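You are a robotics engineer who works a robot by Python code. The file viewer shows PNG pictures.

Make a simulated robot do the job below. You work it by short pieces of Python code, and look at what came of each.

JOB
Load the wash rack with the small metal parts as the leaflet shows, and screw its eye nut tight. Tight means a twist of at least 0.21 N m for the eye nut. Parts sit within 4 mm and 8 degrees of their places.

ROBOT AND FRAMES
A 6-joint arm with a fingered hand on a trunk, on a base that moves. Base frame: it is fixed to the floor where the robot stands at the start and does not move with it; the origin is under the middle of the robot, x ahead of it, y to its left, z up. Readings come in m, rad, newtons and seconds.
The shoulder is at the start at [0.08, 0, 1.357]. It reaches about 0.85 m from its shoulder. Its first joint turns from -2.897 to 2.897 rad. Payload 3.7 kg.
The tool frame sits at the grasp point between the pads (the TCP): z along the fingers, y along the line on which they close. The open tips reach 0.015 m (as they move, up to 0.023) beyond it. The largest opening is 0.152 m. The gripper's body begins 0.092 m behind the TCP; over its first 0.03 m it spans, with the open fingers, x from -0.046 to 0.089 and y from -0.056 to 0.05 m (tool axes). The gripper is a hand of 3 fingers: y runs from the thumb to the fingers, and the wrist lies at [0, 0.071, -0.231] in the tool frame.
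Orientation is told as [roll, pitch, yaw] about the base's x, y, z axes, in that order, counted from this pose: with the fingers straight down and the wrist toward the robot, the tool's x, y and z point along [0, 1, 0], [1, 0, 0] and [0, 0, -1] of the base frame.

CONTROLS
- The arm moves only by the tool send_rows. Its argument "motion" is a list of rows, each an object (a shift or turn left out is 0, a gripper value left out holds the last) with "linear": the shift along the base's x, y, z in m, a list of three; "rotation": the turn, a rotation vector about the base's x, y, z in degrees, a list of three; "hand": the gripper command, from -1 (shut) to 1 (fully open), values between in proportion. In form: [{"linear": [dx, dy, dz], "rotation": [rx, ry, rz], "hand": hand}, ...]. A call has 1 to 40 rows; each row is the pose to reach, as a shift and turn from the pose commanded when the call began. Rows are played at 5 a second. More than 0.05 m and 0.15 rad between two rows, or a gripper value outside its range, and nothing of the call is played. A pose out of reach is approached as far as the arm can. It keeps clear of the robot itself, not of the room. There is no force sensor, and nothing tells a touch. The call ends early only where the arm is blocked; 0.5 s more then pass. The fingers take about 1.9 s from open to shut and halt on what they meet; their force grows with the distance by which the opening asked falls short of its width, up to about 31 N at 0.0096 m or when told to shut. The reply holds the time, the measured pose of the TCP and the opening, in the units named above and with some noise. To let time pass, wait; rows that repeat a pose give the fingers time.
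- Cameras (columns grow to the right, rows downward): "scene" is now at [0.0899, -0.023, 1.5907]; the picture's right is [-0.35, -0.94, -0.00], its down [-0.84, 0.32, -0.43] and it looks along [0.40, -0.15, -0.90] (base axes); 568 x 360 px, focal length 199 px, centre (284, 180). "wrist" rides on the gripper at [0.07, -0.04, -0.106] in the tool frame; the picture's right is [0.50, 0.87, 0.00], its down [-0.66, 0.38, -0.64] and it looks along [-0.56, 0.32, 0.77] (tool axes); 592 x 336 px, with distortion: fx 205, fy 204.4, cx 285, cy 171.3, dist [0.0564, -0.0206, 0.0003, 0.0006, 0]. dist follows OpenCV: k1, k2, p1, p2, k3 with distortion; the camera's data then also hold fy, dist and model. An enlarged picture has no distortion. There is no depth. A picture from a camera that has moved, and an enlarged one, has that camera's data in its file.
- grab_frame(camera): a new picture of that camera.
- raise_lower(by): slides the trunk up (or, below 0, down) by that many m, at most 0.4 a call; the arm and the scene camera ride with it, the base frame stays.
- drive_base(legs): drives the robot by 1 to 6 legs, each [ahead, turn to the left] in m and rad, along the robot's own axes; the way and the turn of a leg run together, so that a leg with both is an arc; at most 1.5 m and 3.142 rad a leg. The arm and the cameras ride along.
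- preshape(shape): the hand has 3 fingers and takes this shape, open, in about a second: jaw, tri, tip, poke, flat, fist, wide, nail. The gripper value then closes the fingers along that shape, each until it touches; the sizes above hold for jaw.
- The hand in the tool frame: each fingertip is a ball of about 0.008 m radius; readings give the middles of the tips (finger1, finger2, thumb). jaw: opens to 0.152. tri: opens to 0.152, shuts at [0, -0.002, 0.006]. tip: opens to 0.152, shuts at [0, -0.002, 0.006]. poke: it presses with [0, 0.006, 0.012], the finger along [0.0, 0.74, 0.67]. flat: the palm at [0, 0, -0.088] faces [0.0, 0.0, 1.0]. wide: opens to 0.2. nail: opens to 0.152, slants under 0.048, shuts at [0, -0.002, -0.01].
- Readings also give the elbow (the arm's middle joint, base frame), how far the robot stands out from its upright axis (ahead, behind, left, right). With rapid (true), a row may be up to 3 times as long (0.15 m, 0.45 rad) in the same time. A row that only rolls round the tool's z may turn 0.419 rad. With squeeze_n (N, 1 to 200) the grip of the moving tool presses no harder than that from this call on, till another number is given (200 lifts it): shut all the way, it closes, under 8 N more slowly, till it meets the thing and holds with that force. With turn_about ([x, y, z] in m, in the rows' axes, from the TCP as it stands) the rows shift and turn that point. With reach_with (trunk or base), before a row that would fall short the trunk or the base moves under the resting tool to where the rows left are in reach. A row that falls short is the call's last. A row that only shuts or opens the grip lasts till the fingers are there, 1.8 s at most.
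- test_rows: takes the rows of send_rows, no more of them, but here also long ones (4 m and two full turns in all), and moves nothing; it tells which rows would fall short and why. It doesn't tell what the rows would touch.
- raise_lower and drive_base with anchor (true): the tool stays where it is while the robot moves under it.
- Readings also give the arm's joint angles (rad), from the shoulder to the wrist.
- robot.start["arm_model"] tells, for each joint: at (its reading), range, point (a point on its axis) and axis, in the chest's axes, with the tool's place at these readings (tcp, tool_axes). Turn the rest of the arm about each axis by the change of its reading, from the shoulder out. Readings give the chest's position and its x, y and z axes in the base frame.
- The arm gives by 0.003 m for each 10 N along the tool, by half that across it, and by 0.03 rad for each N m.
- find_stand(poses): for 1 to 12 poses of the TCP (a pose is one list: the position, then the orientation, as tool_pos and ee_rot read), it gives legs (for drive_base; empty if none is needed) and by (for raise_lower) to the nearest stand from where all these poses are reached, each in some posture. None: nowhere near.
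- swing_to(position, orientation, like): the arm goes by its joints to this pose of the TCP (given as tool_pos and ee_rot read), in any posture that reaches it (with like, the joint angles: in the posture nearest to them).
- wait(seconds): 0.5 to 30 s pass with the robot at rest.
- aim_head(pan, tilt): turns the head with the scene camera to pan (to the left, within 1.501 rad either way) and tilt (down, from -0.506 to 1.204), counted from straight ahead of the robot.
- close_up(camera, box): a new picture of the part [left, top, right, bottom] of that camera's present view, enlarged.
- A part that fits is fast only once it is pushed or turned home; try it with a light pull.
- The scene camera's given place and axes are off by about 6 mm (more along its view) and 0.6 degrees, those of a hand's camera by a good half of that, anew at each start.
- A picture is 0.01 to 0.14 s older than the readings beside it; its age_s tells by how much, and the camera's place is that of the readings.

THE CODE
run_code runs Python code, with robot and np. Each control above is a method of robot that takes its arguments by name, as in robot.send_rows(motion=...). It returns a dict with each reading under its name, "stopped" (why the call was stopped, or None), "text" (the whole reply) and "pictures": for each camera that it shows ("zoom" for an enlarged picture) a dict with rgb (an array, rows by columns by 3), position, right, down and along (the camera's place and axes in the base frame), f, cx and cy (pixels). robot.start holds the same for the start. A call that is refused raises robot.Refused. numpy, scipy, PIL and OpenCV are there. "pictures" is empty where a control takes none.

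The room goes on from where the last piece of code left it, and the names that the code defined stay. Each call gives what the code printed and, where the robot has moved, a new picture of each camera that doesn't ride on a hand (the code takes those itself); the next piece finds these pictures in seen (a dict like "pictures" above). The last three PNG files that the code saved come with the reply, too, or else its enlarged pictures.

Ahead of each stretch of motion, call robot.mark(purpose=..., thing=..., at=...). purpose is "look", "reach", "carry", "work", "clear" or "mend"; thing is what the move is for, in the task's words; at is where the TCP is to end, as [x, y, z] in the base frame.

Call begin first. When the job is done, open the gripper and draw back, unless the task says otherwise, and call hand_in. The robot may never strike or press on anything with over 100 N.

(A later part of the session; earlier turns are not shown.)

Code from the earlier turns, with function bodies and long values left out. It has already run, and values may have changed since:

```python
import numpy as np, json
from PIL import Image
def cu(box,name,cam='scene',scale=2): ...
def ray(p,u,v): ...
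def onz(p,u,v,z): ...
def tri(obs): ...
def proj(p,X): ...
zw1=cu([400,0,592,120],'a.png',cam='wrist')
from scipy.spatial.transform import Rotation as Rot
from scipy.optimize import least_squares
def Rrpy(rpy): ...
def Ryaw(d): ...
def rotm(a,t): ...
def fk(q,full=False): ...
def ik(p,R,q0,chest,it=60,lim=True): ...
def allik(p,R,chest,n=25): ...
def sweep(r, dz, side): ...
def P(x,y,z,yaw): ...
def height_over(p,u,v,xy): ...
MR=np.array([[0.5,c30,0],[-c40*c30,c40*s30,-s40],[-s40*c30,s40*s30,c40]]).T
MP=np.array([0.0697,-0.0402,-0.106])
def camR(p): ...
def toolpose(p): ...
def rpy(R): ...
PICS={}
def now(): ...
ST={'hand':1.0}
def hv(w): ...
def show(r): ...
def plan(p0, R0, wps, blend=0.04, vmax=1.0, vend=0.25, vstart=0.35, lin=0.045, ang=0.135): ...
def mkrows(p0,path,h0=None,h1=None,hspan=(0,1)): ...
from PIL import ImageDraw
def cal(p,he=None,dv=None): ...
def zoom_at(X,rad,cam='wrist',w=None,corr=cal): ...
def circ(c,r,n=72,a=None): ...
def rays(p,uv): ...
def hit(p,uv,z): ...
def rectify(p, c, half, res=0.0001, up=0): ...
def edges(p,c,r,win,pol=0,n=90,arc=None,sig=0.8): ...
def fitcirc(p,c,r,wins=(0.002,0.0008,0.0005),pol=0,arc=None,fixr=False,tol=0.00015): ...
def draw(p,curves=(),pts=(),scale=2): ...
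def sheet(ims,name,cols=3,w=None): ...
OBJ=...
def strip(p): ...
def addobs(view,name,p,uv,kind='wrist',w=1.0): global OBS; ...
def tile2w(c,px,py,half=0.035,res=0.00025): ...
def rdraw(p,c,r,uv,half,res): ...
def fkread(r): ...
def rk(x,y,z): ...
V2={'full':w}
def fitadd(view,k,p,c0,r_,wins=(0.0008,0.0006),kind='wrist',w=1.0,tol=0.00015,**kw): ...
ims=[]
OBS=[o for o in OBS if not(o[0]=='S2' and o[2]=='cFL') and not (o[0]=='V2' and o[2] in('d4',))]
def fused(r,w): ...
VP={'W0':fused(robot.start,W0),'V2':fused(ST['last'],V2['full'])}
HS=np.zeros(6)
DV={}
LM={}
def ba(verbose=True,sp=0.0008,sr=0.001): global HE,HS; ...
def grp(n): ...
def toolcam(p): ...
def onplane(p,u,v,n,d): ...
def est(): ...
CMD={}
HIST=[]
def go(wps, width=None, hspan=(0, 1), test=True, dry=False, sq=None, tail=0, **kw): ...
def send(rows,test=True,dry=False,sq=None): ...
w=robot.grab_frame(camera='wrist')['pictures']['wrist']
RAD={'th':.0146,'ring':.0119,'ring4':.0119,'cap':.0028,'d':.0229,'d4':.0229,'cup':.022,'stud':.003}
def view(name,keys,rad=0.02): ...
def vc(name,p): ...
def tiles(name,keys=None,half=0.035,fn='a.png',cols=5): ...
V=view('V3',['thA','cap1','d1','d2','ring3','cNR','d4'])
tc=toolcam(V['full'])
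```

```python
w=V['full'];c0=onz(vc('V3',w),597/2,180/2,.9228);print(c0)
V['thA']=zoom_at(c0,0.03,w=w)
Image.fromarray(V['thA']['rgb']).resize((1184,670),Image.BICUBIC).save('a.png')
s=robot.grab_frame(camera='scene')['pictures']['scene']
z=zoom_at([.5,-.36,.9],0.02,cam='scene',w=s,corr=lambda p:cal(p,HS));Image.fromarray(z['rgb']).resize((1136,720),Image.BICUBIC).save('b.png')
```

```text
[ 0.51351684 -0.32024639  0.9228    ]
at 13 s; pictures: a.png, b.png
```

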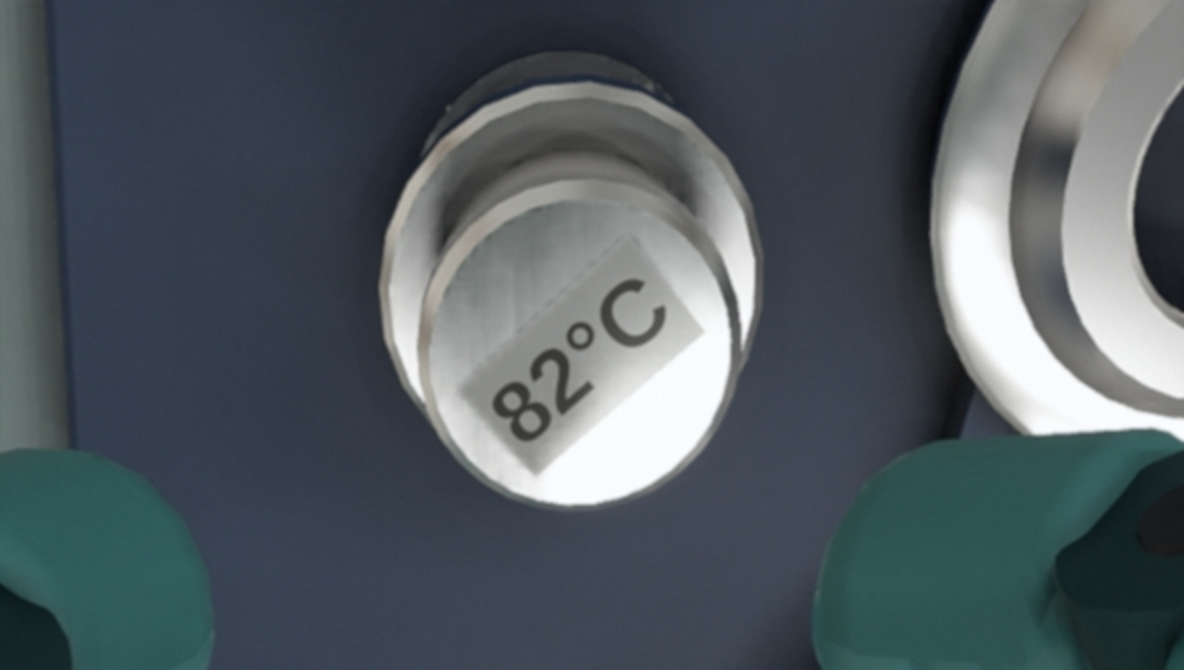

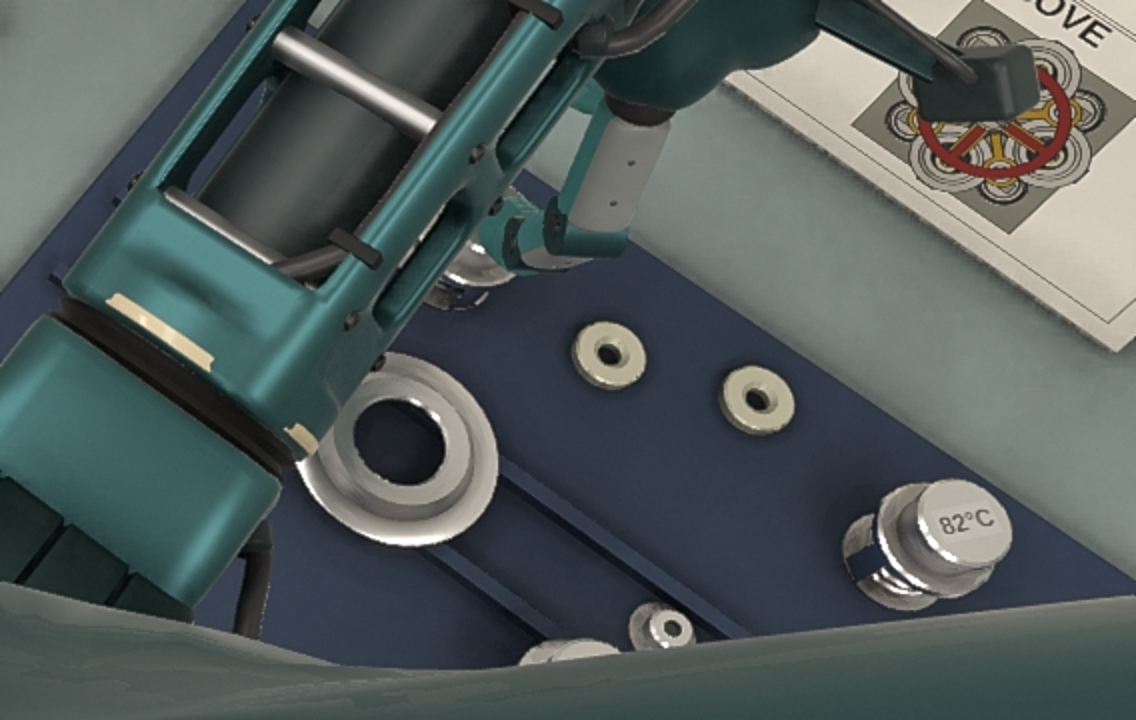

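```python
def vfit(name,k,px=None,py=None,r_=None,c0=None,wins=(0.001,0.0006),wt=1.0,src=None,half=0.035,add=True,**kw):
    p=PICS[name][src or k];pc=vc(name,p);base=LM.get(k,OBJ.get(k))
    if c0 is None: c0=tile2w(base,px,py,half,half/140) if px is not None else base
    c,rr,uv=fitcirc(pc,c0,r_ or RAD[grp(k)],wins=wins,**kw)
    if add: addobs(name,k,p,proj(pc,c)[0],w=wt)
    print(name,k,c.round(4),'dia',round(rr*2000,2),len(uv));ims.append(rdraw(pc,c,rr,uv,rr*1.4+.002,(rr*1.4+.002)/100))
    return c,rr
ims=[]
OBJ['thE']=c0
vfit('V3','thE',src='thA');vfit('V3','cap1',147,132);vfit('V3','d2',146,124);vfit('V3','ring3',144,127,wt=0.5);vfit('V3','cNR',159,127,wt=0.4);vfit('V3','d1',149,128,wt=0.6)
sheet(ims,'a.png',cols=6)
ba()
```

```text
V3 thE [ 0.514  -0.3197  0.9228] dia 28.4 58
V3 cap1 [ 0.5367 -0.2417  0.8876] dia 5.7 90
V3 d2 [ 0.4424 -0.3325  0.8937] dia 44.98 58
V3 ring3 [ 0.3295 -0.3337  0.8829] dia 23.51 78
V3 cNR [ 0.3801 -0.0791  0.8919] dia 43.26 78
V3 d1 [ 0.4449 -0.2495  0.8937] dia 44.99 39
cost 24.8 HE mm [-0.55  4.17  7.2 ] deg [-0.087 -0.364  0.226] sd [0.89 1.89 2.14] [0.089 0.129 0.14 ] | in tool [-7.05  3.43  2.83]
HS [  0.79  -0.5  -12.21] [ 0.569 -0.082 -0.347]
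('S0', array([-0.3,  0.2, -0.3]), array([-0.04, -0.02,  0.04]), {'thA': 0.22, 'thB': 0.04, 'thC': 0.11, 'thD': 0.04, 'ring1': 0.14, 'ring2': 0.09, 'ring3': 0.04, 'cap1': 0.17, 'cap2': 0.04, 'cap3': 0.08, 'cap4': 0.01, 'd1': 0.04, 'd2': 0.04, 'd3': 0.0, 'cFL': 0.09, 'cFR': 0.03, 'stud': 0.12})
('S2', array([0.3, 0.1, 0.5]), array([ 0.02,  0.03, -0.03]), {'cFR': 0.18, 'cNL': 0.22, 'cNR': 0.22, 'stud': 1.1, 'thB': 0.04, 'ring1': 0.02, 'ring2': 0.06, 'cap2': 0.07})
('V1', array([ 0.3, -0.4, -0.7]), array([-0.01,  0.05, -0.01]), {'thA': 0.15, 'thB': 0.02, 'thC': 0.02, 'thD': 0.01, 'ring1': 0.06, 'ring2': 0.02, 'ring3': 0.01, 'ring4': 0.0, 'cap1': 0.05, 'cap2': 0.01, 'cap3': 0.04, 'cap4': 0.01, 'd1': 0.06, 'd2': 0.08})
('V2', array([ 0.1,  0.1, -0.5]), array([ 0.02, -0.06,  0.02]), {'thA': 0.19, 'cap1': 0.07, 'd1': 0.09, 'd2': 0.09, 'cFL': 0.13, 'cFR': 0.17, 'cNL': 0.26, 'stud': 0.1})
('V3', array([-0.4,  0. ,  0.7]), array([ 0.01,  0.01, -0.02]), {'thE': 0.0, 'cap1': 0.01, 'd2': 0.03, 'ring3': 0.05, 'cNR': 0.22, 'd1': 0.04})
('W0', array([ 0.1, -0.1,  0.3]), array([ 0.01, -0.03, -0.  ]), {'cap4': 0.04, 'cap2': 0.1, 'cap3': 0.11, 'thC': 0.12, 'ring1': 0.19, 'ring4': 0.01})
cFL [0.4872 0.0063 0.8891] [1.4 1.5 3. ]
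cFR [ 0.4723 -0.088   0.8891] [1.1 1.2 3. ]
cNL [0.3929 0.0215 0.8891] [1.3 1.4 3. ]
cNR [ 0.3779 -0.0731  0.8891] [1.  1.1 3. ]
cap1 [ 0.5372 -0.2389  0.8849] [1.1 1.  3. ]
cap2 [ 0.444  -0.4344  0.8849] [0.9 0.8 3. ]
cap3 [ 0.3549 -0.5223  0.8849] [0.9 0.9 3. ]
cap4 [ 0.3126 -0.443   0.8849] [0.7 0.6 3. ]
d1 [ 0.4438 -0.2468  0.891 ] [0.8 0.8 3. ]
d2 [ 0.4413 -0.3313  0.891 ] [0.8 0.7 3. ]
d3 [ 0.4364 -0.5003  0.891 ] [1. 1. 3.]
ring1 [ 0.5393 -0.4207  0.8802] [1.1 1.  3. ]
ring2 [ 0.5217 -0.3729  0.8802] [1.  0.9 3. ]
ring3 [ 0.3268 -0.3326  0.8802] [0.5 0.5 3. ]
ring4 [ 0.302  -0.4964  0.8875] [0.8 0.8 3.2]
stud [ 0.4322 -0.0335  1.024 ] [1.1 1.2 2.9]
thA [ 0.5216 -0.2944  0.9204] [1.  0.9 3. ]
thB [ 0.5166 -0.4833  0.9204] [1.1 1.  3. ]
thC [ 0.3939 -0.4166  0.9204] [0.7 0.7 3. ]
thD [ 0.3225 -0.3899  0.9204] [0.6 0.6 3. ]
thE [ 0.5141 -0.3181  0.9204] [1.  0.9 3. ]
at 13 s; pictures: a.png
```

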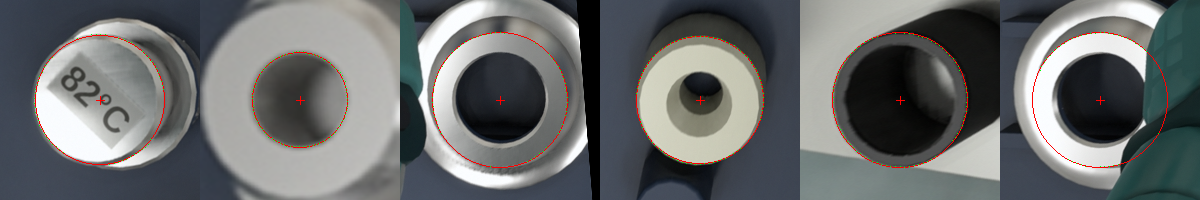

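```python
p=vc('W0',zw1);c=LM['thC']
def axfit(p,xy,z0,r0,arc=None,win=0.0012,pol=0):
    # circle on a known vertical axis: free z and r
    z,r=z0,r0
    for wn in (win,win*0.6):
        uv=edges(p,[xy[0],xy[1],z],r,wn,pol,arc=arc)
        f=lambda x:(np.linalg.norm(hit(p,uv,x[0])[:,:2]-np.array(xy[:2]),axis=1)-x[1])/0.0002
        s=least_squares(f,[z,r],loss='cauchy',x_scale=1e-3);z,r=s.x
    return z,r,int((np.abs(s.fun)<1.7).sum())
for uv in ((873,318),(800,300),(700,282)): print(height_over(p,uv[0]/2,uv[1]/2,c))
zf=height_over(p,400,150,c)[0];zb_=height_over(p,350,141,c)[0]
a=axfit(p,c,zf,.018);b=axfit(p,c,zb_,.016);print(a,b)
im=draw(p,[circ(c,.0146),circ([c[0],c[1],a[0]],a[1]),circ([c[0],c[1],b[0]],b[1])],scale=3).crop((850,250,1500,650)).resize((1300,800));im.save('a.png')
def ballpts(p,c,r,n=60):
    d=c-p['position'];d/=np.linalg.norm(d);e1=np.cross(d,[0.3,0.2,1]);e1/=np.linalg.norm(e1);e2=np.cross(d,e1)
    a=np.linspace(0,2*np.pi,n);return c+r*(np.cos(a)[:,None]*e1+np.sin(a)[:,None]*e2)
zt3=robot.close_up(camera='wrist',box=[180,90,400,230])['pictures']['zoom'];tc=toolcam(zt3)
ft=np.array(ST['last']['fingertips']);print(ft)
draw(tc,[ballpts(tc,f,0.008) for f in ft]).save('b.png')
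```

```text
(np.float64(0.9200896417594464), np.float64(0.000704501737142652))
(np.float64(0.903173926210192), np.float64(0.0010095712672160658))
(np.float64(0.8778949548245383), np.float64(0.00029410017278773957))
(np.float64(0.9036830973288587), np.float64(0.01887846797641116), 62) (np.float64(0.877288064745592), np.float64(0.016858047441660806), 35)
[[ 0.0304  0.0164  0.0053]
 [-0.0306  0.0171  0.0066]
 [ 0.0002 -0.0335  0.0062]]
at 13 s; pictures: a.png, b.png
```

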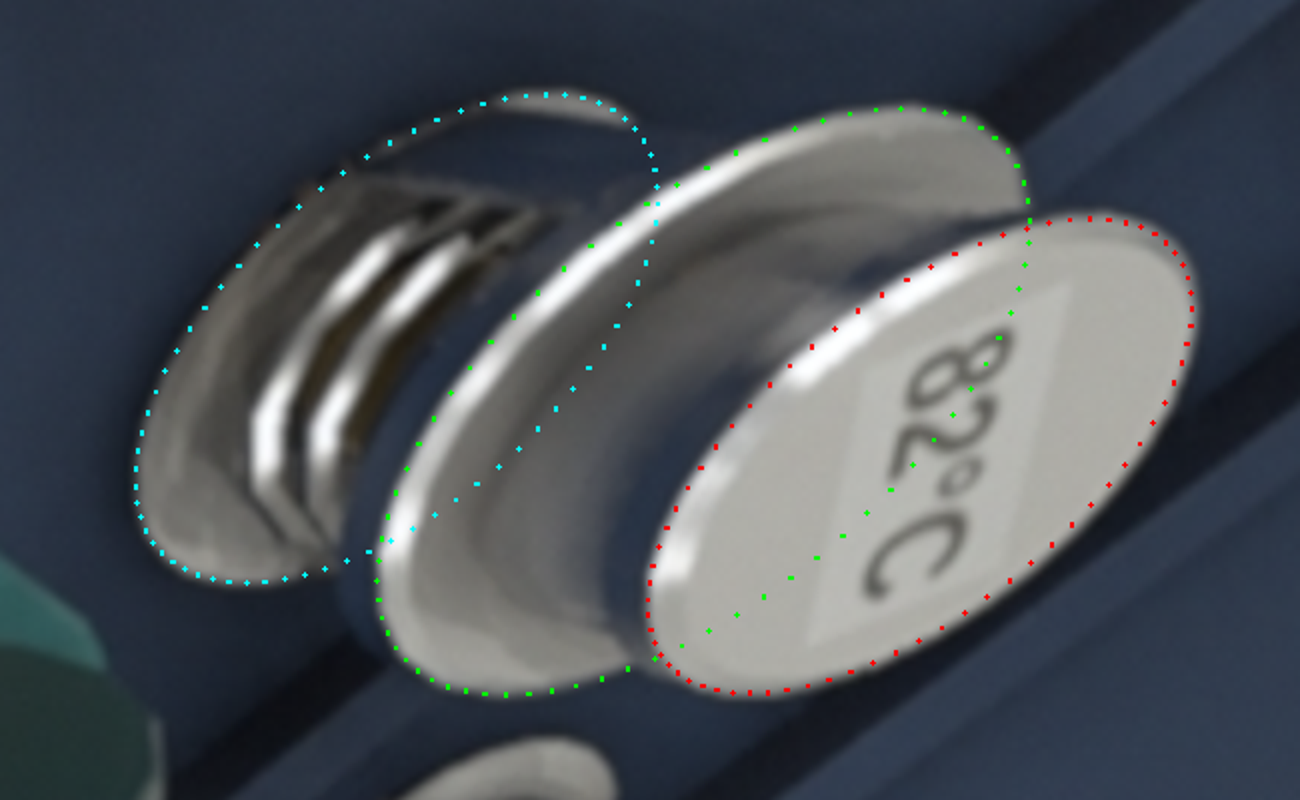

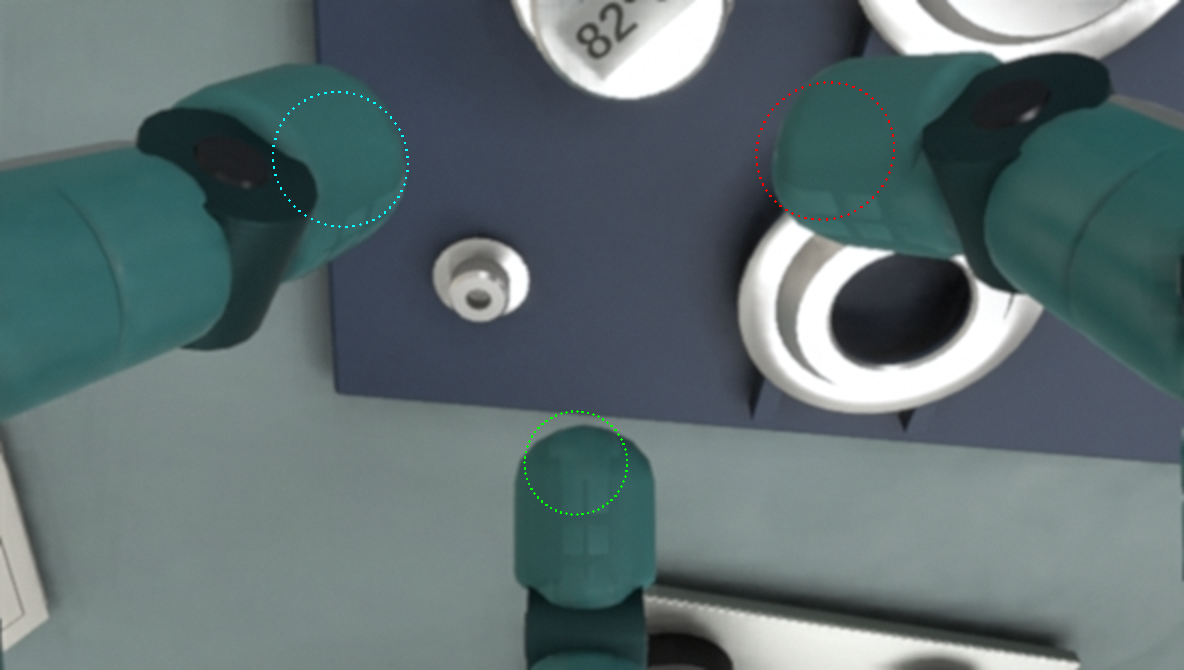

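```python
def rowsto(wps,width=None,hspan=(0,1),start=None,**kw):
    # rows relative to CMD, from pose start (default CMD)
    p0,R0=start or (CMD['p'],CMD['R'])
    wps=[(np.array(w[0],float),Ryaw(w[1]) if np.isscalar(w[1]) else w[1]) for w in wps]
    path=plan(p0,R0,wps,**kw)
    if start is not None:
        for v in path: v[3:]=Rot.from_matrix(Rot.from_rotvec(v[3:]).as_matrix()@R0@CMD['R'].T).as_rotvec()
    return mkrows(CMD['p'],path,kw.get('h0',ST['hand']),None if width is None else hv(width),hspan)
def withhand(row,h): r=dict(row);r['hand']=float(h);return r
T=LM['thE']+np.array([0.0005,0,0]);off=np.array([0.0004,0.0002,-0.001])
robot.mark(purpose='reach',thing='thermostat',at=[float(T[0]),float(T[1]),0.9205])
g=np.array([T[0],T[1],0.9205])-off
rows=rowsto([(g+[0,0,0.025],155),(g,155)],blend=0.015,vmax=0.5,vend=0.12)
rows.append(withhand(rows[-1],-1))
r=send(rows,sq=15);print(r['fingertips'])
V=view('V4',['cap1','d2','ring3','cNR','thE'])
Image.fromarray(V['full']['rgb']).resize((1184,672),Image.LANCZOS).save('b.png');tiles('V4')
```

```text
t 16.0 rows 5 stopped None | tcp [ 0.5148 -0.3193  0.9212] rpy [3.7000e-01 1.3000e-01 1.5493e+02] | off mm [ 0.6 -1.  -0.3] | w 0.0249 chest 1.4199
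    3 readings - cmd: [ 1.2 -0.4 -0.1] [ 0.5 -1.  -0.7] [ 0.  -1.5 -0.1]
[[0.0183, 0.0109, 0.0065], [-0.0159, 0.0096, 0.0062], [-0.0002, -0.0212, 0.0062]]
['cap1', 'd2', 'ring3', 'cNR', 'thE']
at 16 s; pictures: scene, b.png, a.png
```

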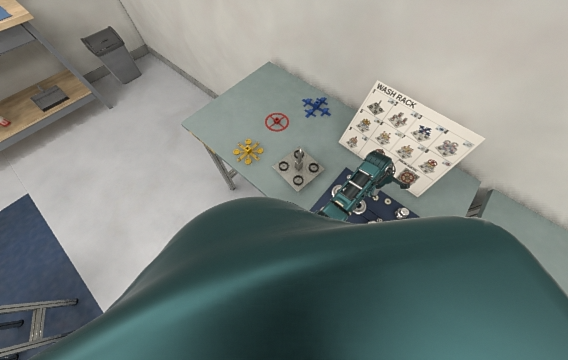

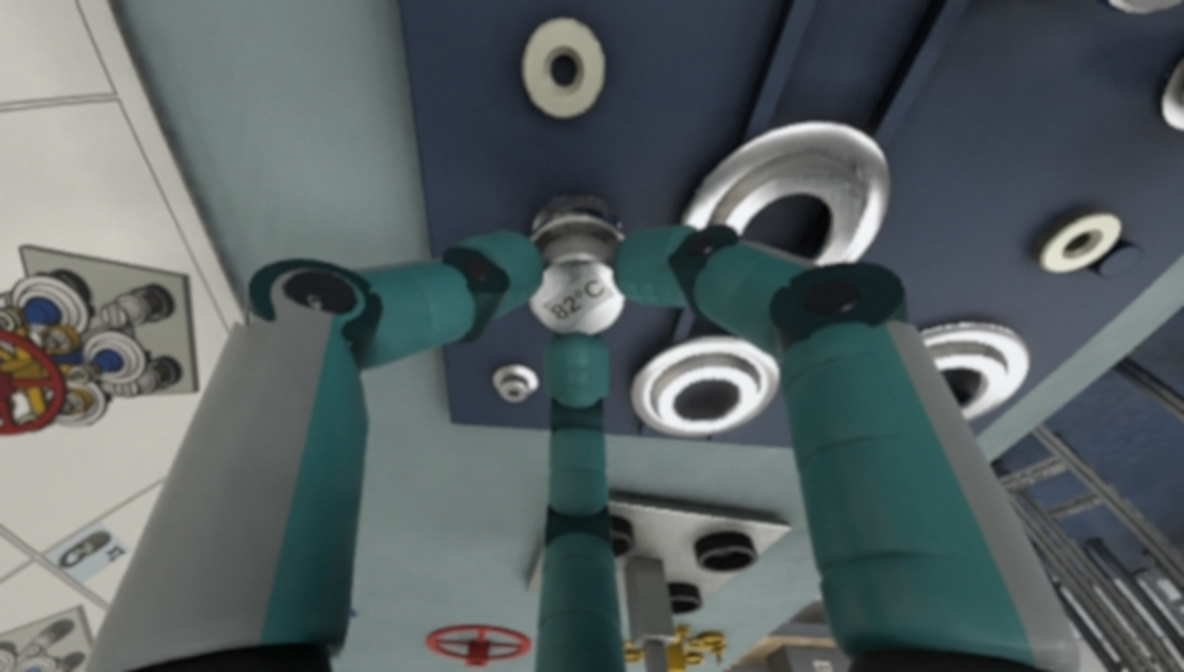

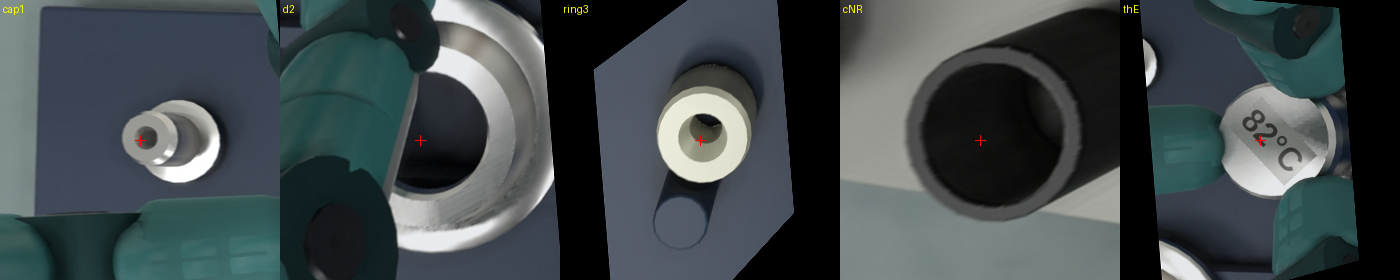

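```python
w=V['full']
for k in ('ring2','d1'):V[k]=zoom_at(LM[k],0.035 if k=='d1' else 0.02,w=w)
V['hand']=robot.close_up(camera='wrist',box=[220,92,358,172])['pictures']['zoom']
ims=[]
vfit('V4','cap1',146,138);vfit('V4','ring3',143,133,wt=0.4);vfit('V4','cNR',153,133,wt=0.3);vfit('V4','ring2',wins=(0.0015,0.0006));vfit('V4','d1',wins=(0.002,0.0006),wt=0.7)
OBJ['thF']=LM['thE']+[0,-.003,0]
vfit('V4','thF',src='hand',wins=(0.001,0.0006))
sheet(ims,'a.png',cols=6)
Image.fromarray(V['hand']['rgb']).resize((1184,670),Image.BICUBIC).save('b.png')
ba(False)
def circum(ft):
    S=np.array(ft)[:,:2];sol=np.linalg.solve(np.c_[2*S,np.ones(3)],(S**2).sum(1));return sol[:2],np.sqrt(sol[2]+sol[:2]@sol[:2])
print(circum(r['fingertips']))
def truetool(name):
    p,R=toolpose(PICS[name]['full']);dv=DV.get(name,VP[name]);return p+dv[:3],Rot.from_rotvec(dv[3:]).as_matrix()@R
p,R=truetool('V4');print(p,rpy(R),LM['thF'],LM['thE'],R.T@(LM['thF']-p))
```

```text
V4 cap1 [ 0.5377 -0.2404  0.8849] dia 5.79 86
V4 ring3 [ 0.3283 -0.3336  0.8802] dia 23.84 75
V4 cNR [ 0.3794 -0.0763  0.8891] dia 43.72 67
V4 ring2 [ 0.5223 -0.3738  0.8802] dia 23.75 89
V4 d1 [ 0.4448 -0.2485  0.891 ] dia 45.57 83
V4 thF [ 0.5139 -0.3213  0.9204] dia 27.76 45
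cost 25.7 HE mm [-0.9   4.21  7.38] deg [-0.091 -0.366  0.221] sd [0.78 1.88 2.13] [0.083 0.123 0.134] | in tool [-7.35  3.21  2.95]
(array([ 0.00162267, -0.00086945]), np.float64(0.020412088130667156))
[ 0.5144297  -0.31883368  0.92154339] [3.62854432e-01 1.14518450e-01 1.54923061e+02] [ 0.51388258 -0.32014226  0.91969405] [ 0.5146761  -0.31812697  0.91969405] [ 1.40538384e-03 -5.53767246e-05  1.85840123e-03]
at 16 s; pictures: a.png, b.png
```

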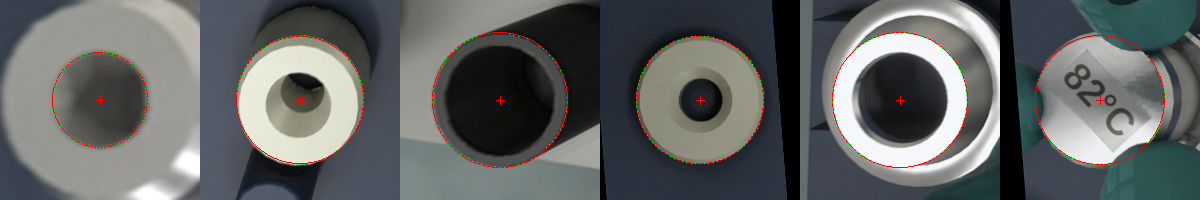

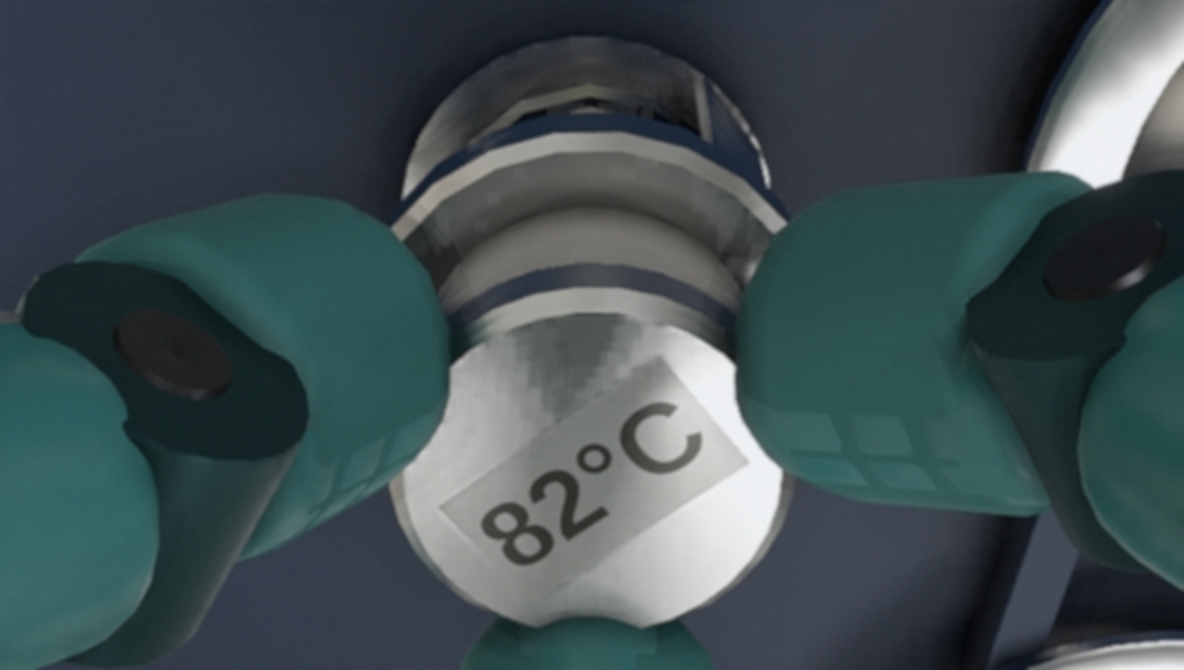

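```python
OBS=[o for o in OBS if o[2]!='thF']
pc=vc('V4',V['hand']);ztop=LM['thE'][2]+0.0013
lab=hit(pc,np.array([[440,511],[750,462]])/2,ztop);ctr=lab.mean(0);print('label centre',ctr,R.T@(ctr-p))
cam_az=np.arctan2(*(pc['position']-ctr)[1::-1])
for z0,r0,hw in ((ztop-0.0013,.0146,0.6),(LM['thE'][2]-0.0167,.0189,0.7),(LM['thE'][2]-0.0431,.0168,1.1)):
    print(axfit(pc,ctr,z0,r0,arc=(cam_az-hw,cam_az+hw)))
robot.mark(purpose='carry',thing='thermostat',at=[0.488,0.007,0.925])
c=LM['cFL'];print(c)
a=CMD['p'].copy()
r=go([(a+[0,0,0.045],155),([0.522,-0.04,0.966],183),([c[0]+0.012,c[1]+0.004,0.962],190),([c[0],c[1],0.949],190)],blend=[0.03,0.04,0.01],vend=0.2)
V=view('V5',['cFL','cNL','cNR','cFR','stud'],rad=0.03)
Image.fromarray(V['full']['rgb']).resize((1184,672),Image.LANCZOS).save('b.png');tiles('V5')
V['hand']=robot.close_up(camera='wrist',box=[220,72,358,172])['pictures']['zoom']
Image.fromarray(V['hand']['rgb']).resize((1184,670),Image.BICUBIC).save('c.png');print(r['fingertips'])
```

```text
label centre [ 0.51374143 -0.32085181  0.92099405] [ 0.00211609 -0.00023086  0.00056322]
(np.float64(0.9187422259805466), np.float64(0.014722587517822516), 86)
(np.float64(0.9025755243194271), np.float64(0.018935841517957106), 90)
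(np.float64(0.8774307206477566), np.float64(0.016884627352788065), 86)
[0.48769733 0.00691529 0.88828096]
t 19.0 rows 12 stopped None | tcp [0.4882 0.0067 0.9492] rpy [ 3.1000e-01  1.6000e-01 -1.7007e+02] | off mm [ 0.5 -0.2  0.2] | w 0.0244 chest 1.4199
    3 readings - cmd: [ 0.6 -0.4  0.5] [ 1.3 -0.3 -0.5] [-0.3  0.1  0.5]
['cFL', 'cNL', 'cNR', 'cFR', 'stud']
[[0.0183, 0.0109, 0.0065], [-0.0159, 0.0096, 0.0062], [-0.0002, -0.0212, 0.0062]]
at 19 s; pictures: scene, b.png, a.png, c.png
```

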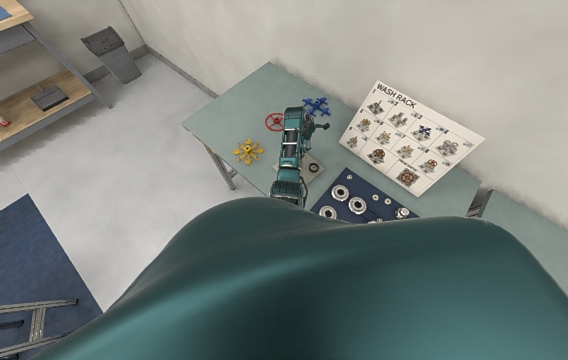

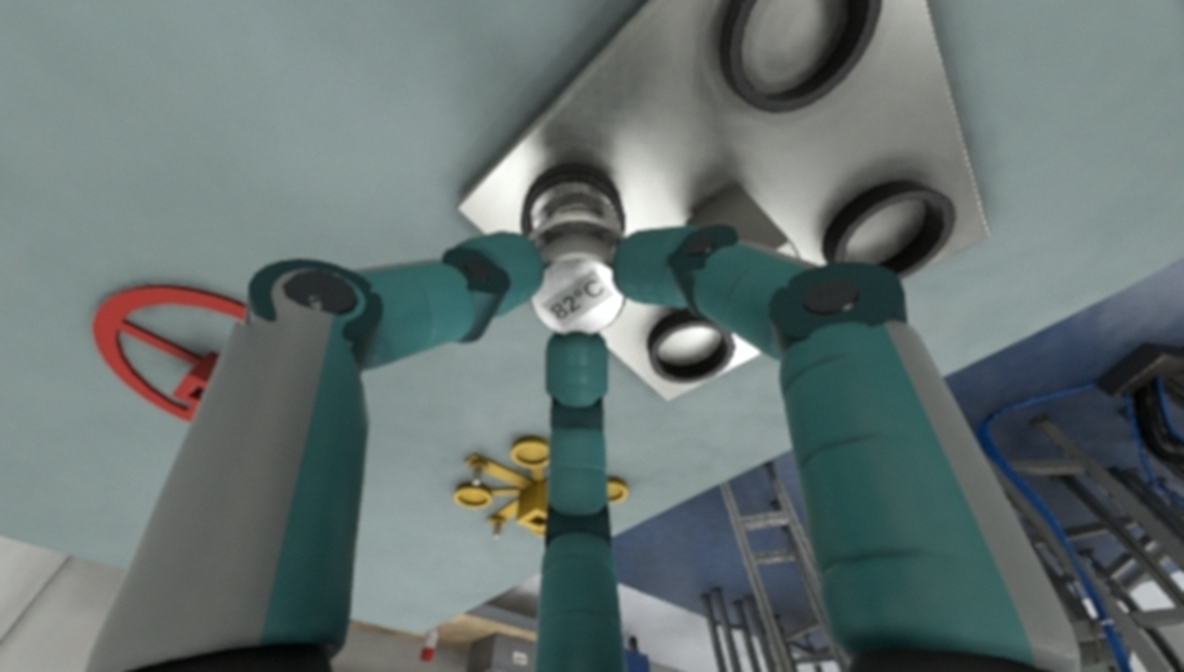

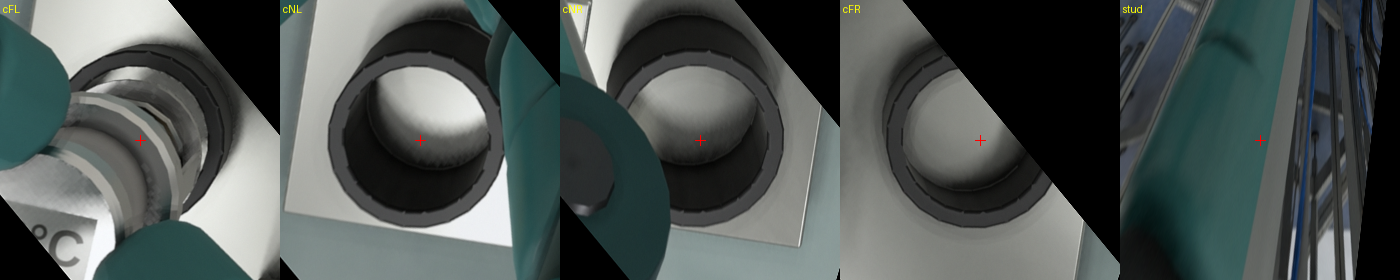

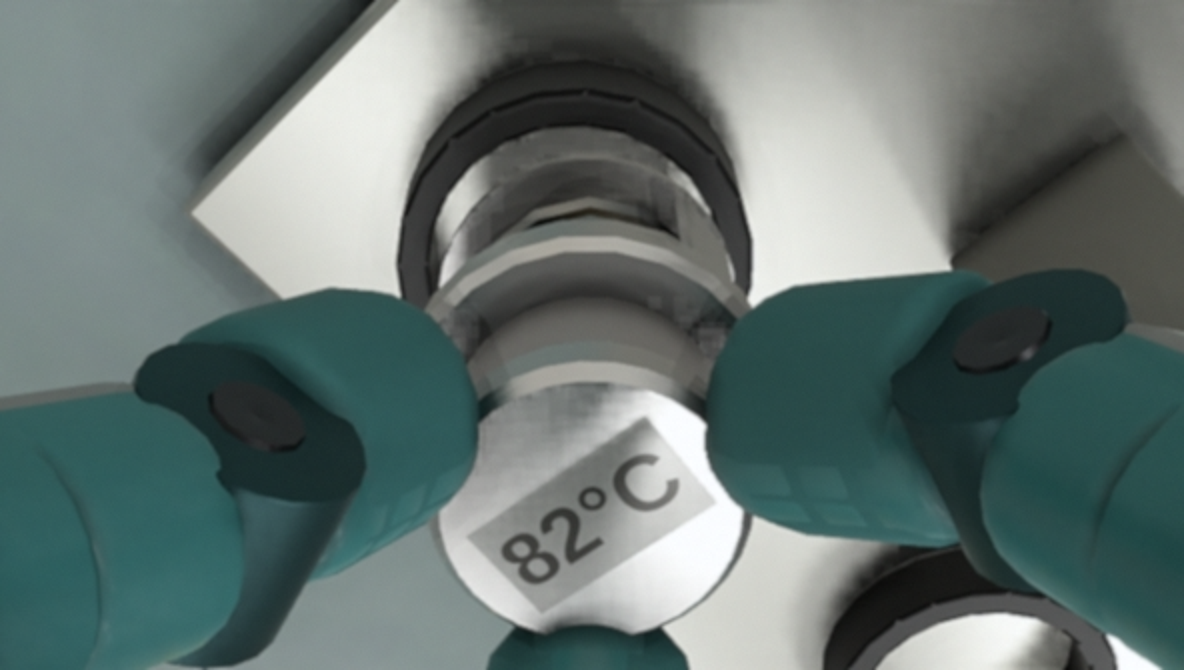

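```python
ims=[]
def camaz(name,X):
    d=vc(name,PICS[name]['full'])['position']-np.array(X);return np.arctan2(d[1],d[0])
vfit('V5','cNL',137,138,wt=0.8);vfit('V5','cNR',136,137,wt=0.8)
a=camaz('V5',LM['cFL']);vfit('V5','cFL',140,138,r_=0.0219,arc=(a-1.5,a+1.5),wt=0.7,src='hand')
sheet(ims,'a.png',cols=6)
ba(False)
p,R=truetool('V5');print(p,rpy(R))
pc=vc('V5',V['hand'])
# in-hand: keep the heights found in V4
p4,R4=truetool('V4');zt_=(R4.T@(LM['thE']-p4))[2];print('top tool z',zt_)
TH=dict(label=0.0013,cham=-0.001,flange=-0.0171,base=-0.0423)
ztop=p[2]-zt_
lab=hit(pc,np.array([[468,537],[716,503],[649,417],[541,613]])/2,ztop+0.0013).mean(0);print('label',lab,R.T@(lab-p))
ims=[]
for k,r0,hw in (('cham',.0147,.6),('flange',.0189,.8),('base',.01688,1.2)):
    c,rr,uv=fitcirc(pc,[lab[0],lab[1],ztop+TH[k]],r0,wins=(0.0008,0.0005),arc=(a-hw,a+hw),fixr=True);print(k,c.round(4),(R.T@(c-p)).round(4),len(uv));ims.append(rdraw(pc,c,rr,uv,0.028,0.00014))
sheet(ims,'b.png')
print({k:LM[k].round(4) for k in ('cFL','cFR','cNL','cNR','stud')})
```

```text
V5 cNL [0.3932 0.0231 0.8883] dia 44.0 76
V5 cNR [ 0.3783 -0.0717  0.8883] dia 43.9 58
V5 cFL [0.4881 0.0079 0.8883] dia 44.23 81
cost 26.4 HE mm [-0.95  4.09  7.45] deg [-0.096 -0.362  0.223] sd [0.77 1.87 2.13] [0.078 0.11  0.121] | in tool [-7.34  3.14  3.07]
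[0.48808546 0.00627437 0.94896677] [ 3.14013054e-01  1.62488820e-01 -1.70072579e+02]
top tool z 0.0020761996387060667
label [0.48896724 0.00416514 0.94819057] [ 0.00222537 -0.00050275  0.00078984]
cham [0.4889 0.0043 0.9459] [ 0.002  -0.0005  0.0031] 82
flange [0.489  0.0042 0.9298] [ 0.0021 -0.0005  0.0192] 89
base [0.4889 0.0041 0.9046] [ 0.002  -0.0003  0.0444] 57
{'cFL': array([0.4879, 0.0074, 0.888 ]), 'cFR': array([ 0.4729, -0.0872,  0.888 ]), 'cNL': array([0.3932, 0.0226, 0.888 ]), 'cNR': array([ 0.3782, -0.0722,  0.888 ]), 'stud': array([ 0.4327, -0.0326,  1.0233])}
at 19 s; pictures: a.png, b.png
```

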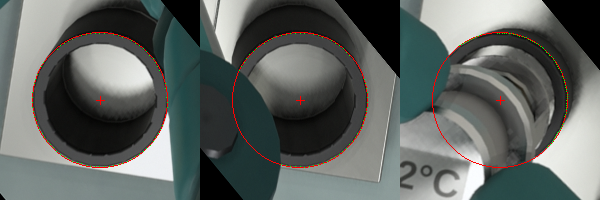

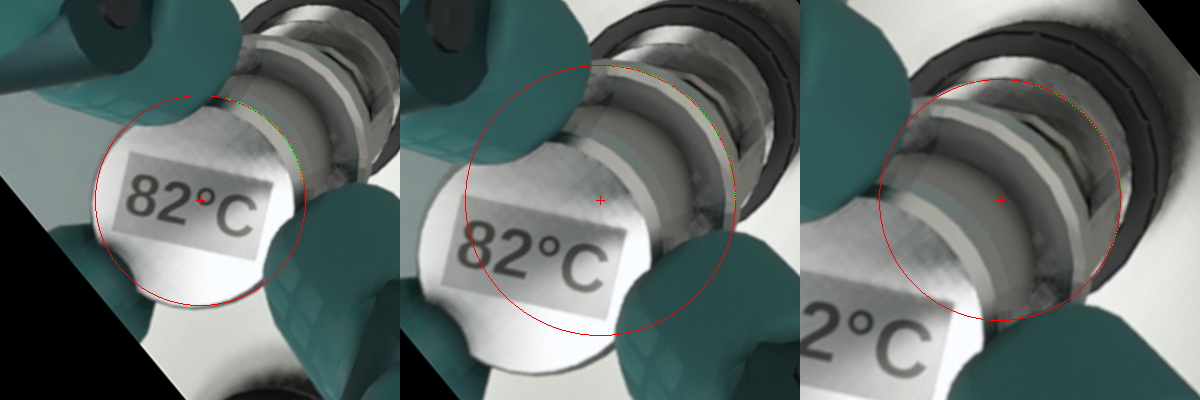

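```python
pc=vc('V5',V['cNL']);c=LM['cNL'];a=camaz('V5',c)
i1=axfit(pc,c,c[2],0.018,arc=(a-1.2,a+1.2),win=0.001);print('inner rim',i1)
b1=axfit(pc,c,c[2]-0.012,0.022,arc=(a-1.2,a+1.2),win=0.002,pol=1);print('outer foot',b1)
b2=axfit(pc,c,c[2]-0.012,0.018,arc=(a+np.pi-1.2,a+np.pi+1.2),win=0.002,pol=-1);print('inner foot',b2)
im1=draw(pc,[circ(c,i1[1]),circ([c[0],c[1],b1[0]],b1[1]),circ([c[0],c[1],b2[0]],b2[1])])
pc=vc('V4',PICS['V4']['ring3']);c=LM['ring3'];a=camaz('V4',c)
b3=axfit(pc,c,c[2]-0.007,0.012,arc=(a-1.2,a+1.2),win=0.003,pol=-1);print('ring foot',b3,c)
im2=draw(pc,[circ(c,.0119),circ([c[0],c[1],b3[0]],b3[1])])
sheet([im1,im2],'a.png',cols=1)
```

```text
inner rim (np.float64(0.8883545299757071), np.float64(0.01862492144834277), 87)
outer foot (np.float64(0.8766253750610377), np.float64(0.02242206103577247), 51)
inner foot (np.float64(0.8760467006351721), np.float64(0.018344617909210454), 85)
ring foot (np.float64(0.8745156708409092), np.float64(0.011789232517964583), 90) [ 0.32703431 -0.33253792  0.87908813]
at 19 s; pictures: a.png
```

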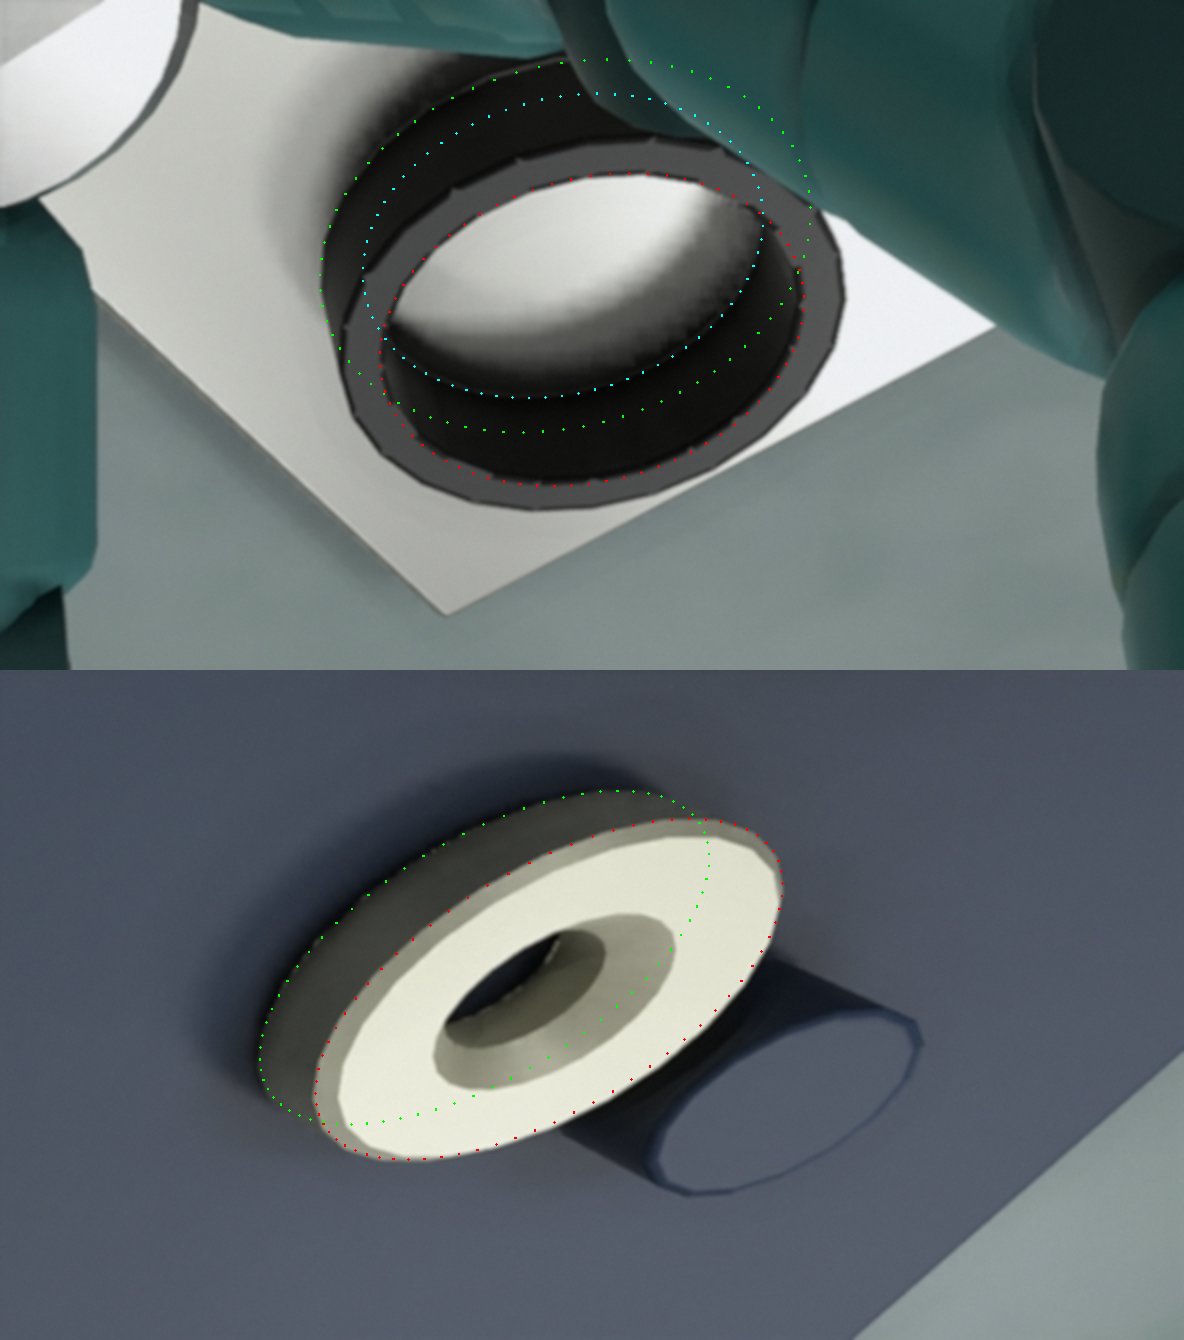

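```python
d=np.array([-0.001,0.0033,0]);a=CMD['p']+d
r=send(rowsto([([a[0],a[1],0.941],190),([a[0],a[1],0.9228],190)],blend=0.003,vmax=0.15,vstart=0.15,vend=0.08))
V=view('V6',['cNL','cNR'],rad=0.03)
V['hand']=robot.close_up(camera='wrist',box=[220,72,358,172])['pictures']['zoom']
Image.fromarray(V['hand']['rgb']).resize((1184,670),Image.BICUBIC).save('c.png');print(r['fingertips'])
ims=[];vfit('V6','cNL',wins=(0.002,0.0006),wt=0.8)
a=camaz('V6',LM['cFL']);vfit('V6','cFL',r_=0.0219,arc=(a-1.5,a+1.5),wt=0.7,src='hand',wins=(0.002,0.0006));sheet(ims,'a.png')
```

```text
t 20.5 rows 5 stopped None | tcp [0.4864 0.0101 0.9232] rpy [ 3.2000e-01  1.6000e-01 -1.7012e+02] | off mm [-0.3 -0.2  0.4] | w 0.0243 chest 1.4199
    3 readings - cmd: [-0.5 -0.   0.4] [0.1 0.4 0.8] [-0.5 -0.8  0.1]
[[0.0183, 0.0109, 0.0065], [-0.0159, 0.0096, 0.0062], [-0.0002, -0.0212, 0.0062]]
V6 cNL [0.3921 0.0229 0.888 ] dia 44.12 78
V6 cFL [0.4872 0.0076 0.888 ] dia 44.52 69
at 21 s; pictures: scene, c.png, a.png
```

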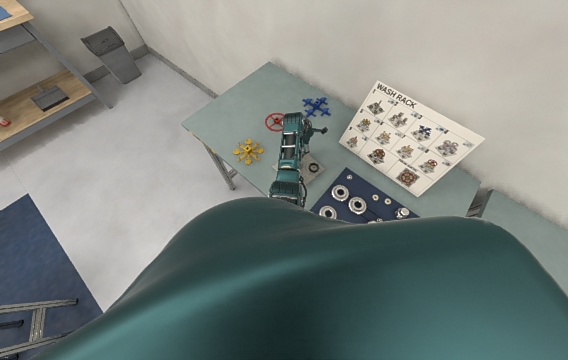

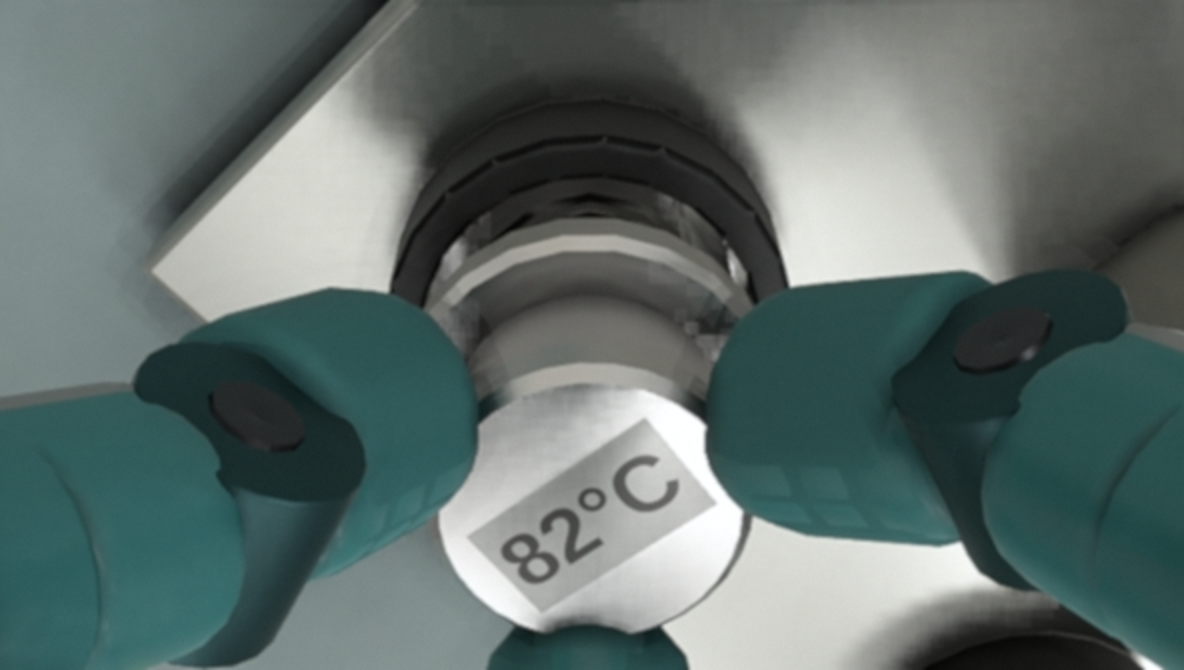

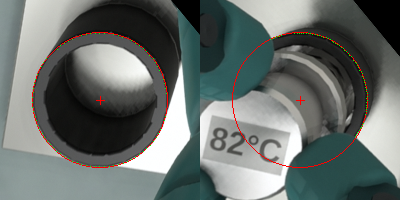

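```python
def release(width,up=0.035,n=3):
    h=hv(width);rows=[{'linear':[0,0,0],'rotation':[0,0,0],'hand':h}]
    return rows
def handpic(V,box=[220,72,358,172]):
    V['hand']=robot.close_up(camera='wrist',box=box)['pictures']['zoom'];return V['hand']
def small(V,fn='b.png',keys=('full',),w=700):
    sheet([V[k]['rgb'] for k in keys],fn,cols=2,w=w)
a=CMD['p'].copy()
robot.mark(purpose='clear',thing='thermostat',at=[float(a[0]),float(a[1]),0.96])
r=send(release(0.05))
T=LM['thB'];robot.mark(purpose='reach',thing='thermostat',at=[float(T[0]),float(T[1]),0.9195])
r=go([(a+[0,0,0.045],190),([0.532,-0.025,0.972],188),([0.53,-0.16,0.975],170),([T[0],T[1],0.958],126)],blend=[0.02,0.03,0.05])
V=view('V7',['thB','ring1','ring2','cap2','d3'],rad=0.025);tiles('V7');small(V)
```

```text
t 21.9 rows 1 stopped None | tcp [0.4869 0.0103 0.9231] rpy [ 3.3000e-01  1.4000e-01 -1.7014e+02] | off mm [0.2 0.1 0.3] | w 0.0499 chest 1.4199
    3 readings - cmd: [-0.1  0.2  0.3] [0.5 0.7 0.7] [ 0.1 -0.6 -0. ]
t 25.5 rows 15 stopped None | tcp [ 0.5186 -0.4853  0.9556] rpy [1.3000e-01 4.0000e-02 1.2619e+02] | off mm [ 1.2 -1.6 -2.4] | w 0.05 chest 1.4199
    3 readings - cmd: [ 2.1 -1.8 -2.1] [ 1.5 -0.9 -2.8] [-0.  -2.1 -2.5]
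['thB', 'ring1', 'ring2', 'cap2', 'd3']
at 25 s; pictures: scene, a.png, b.png
```

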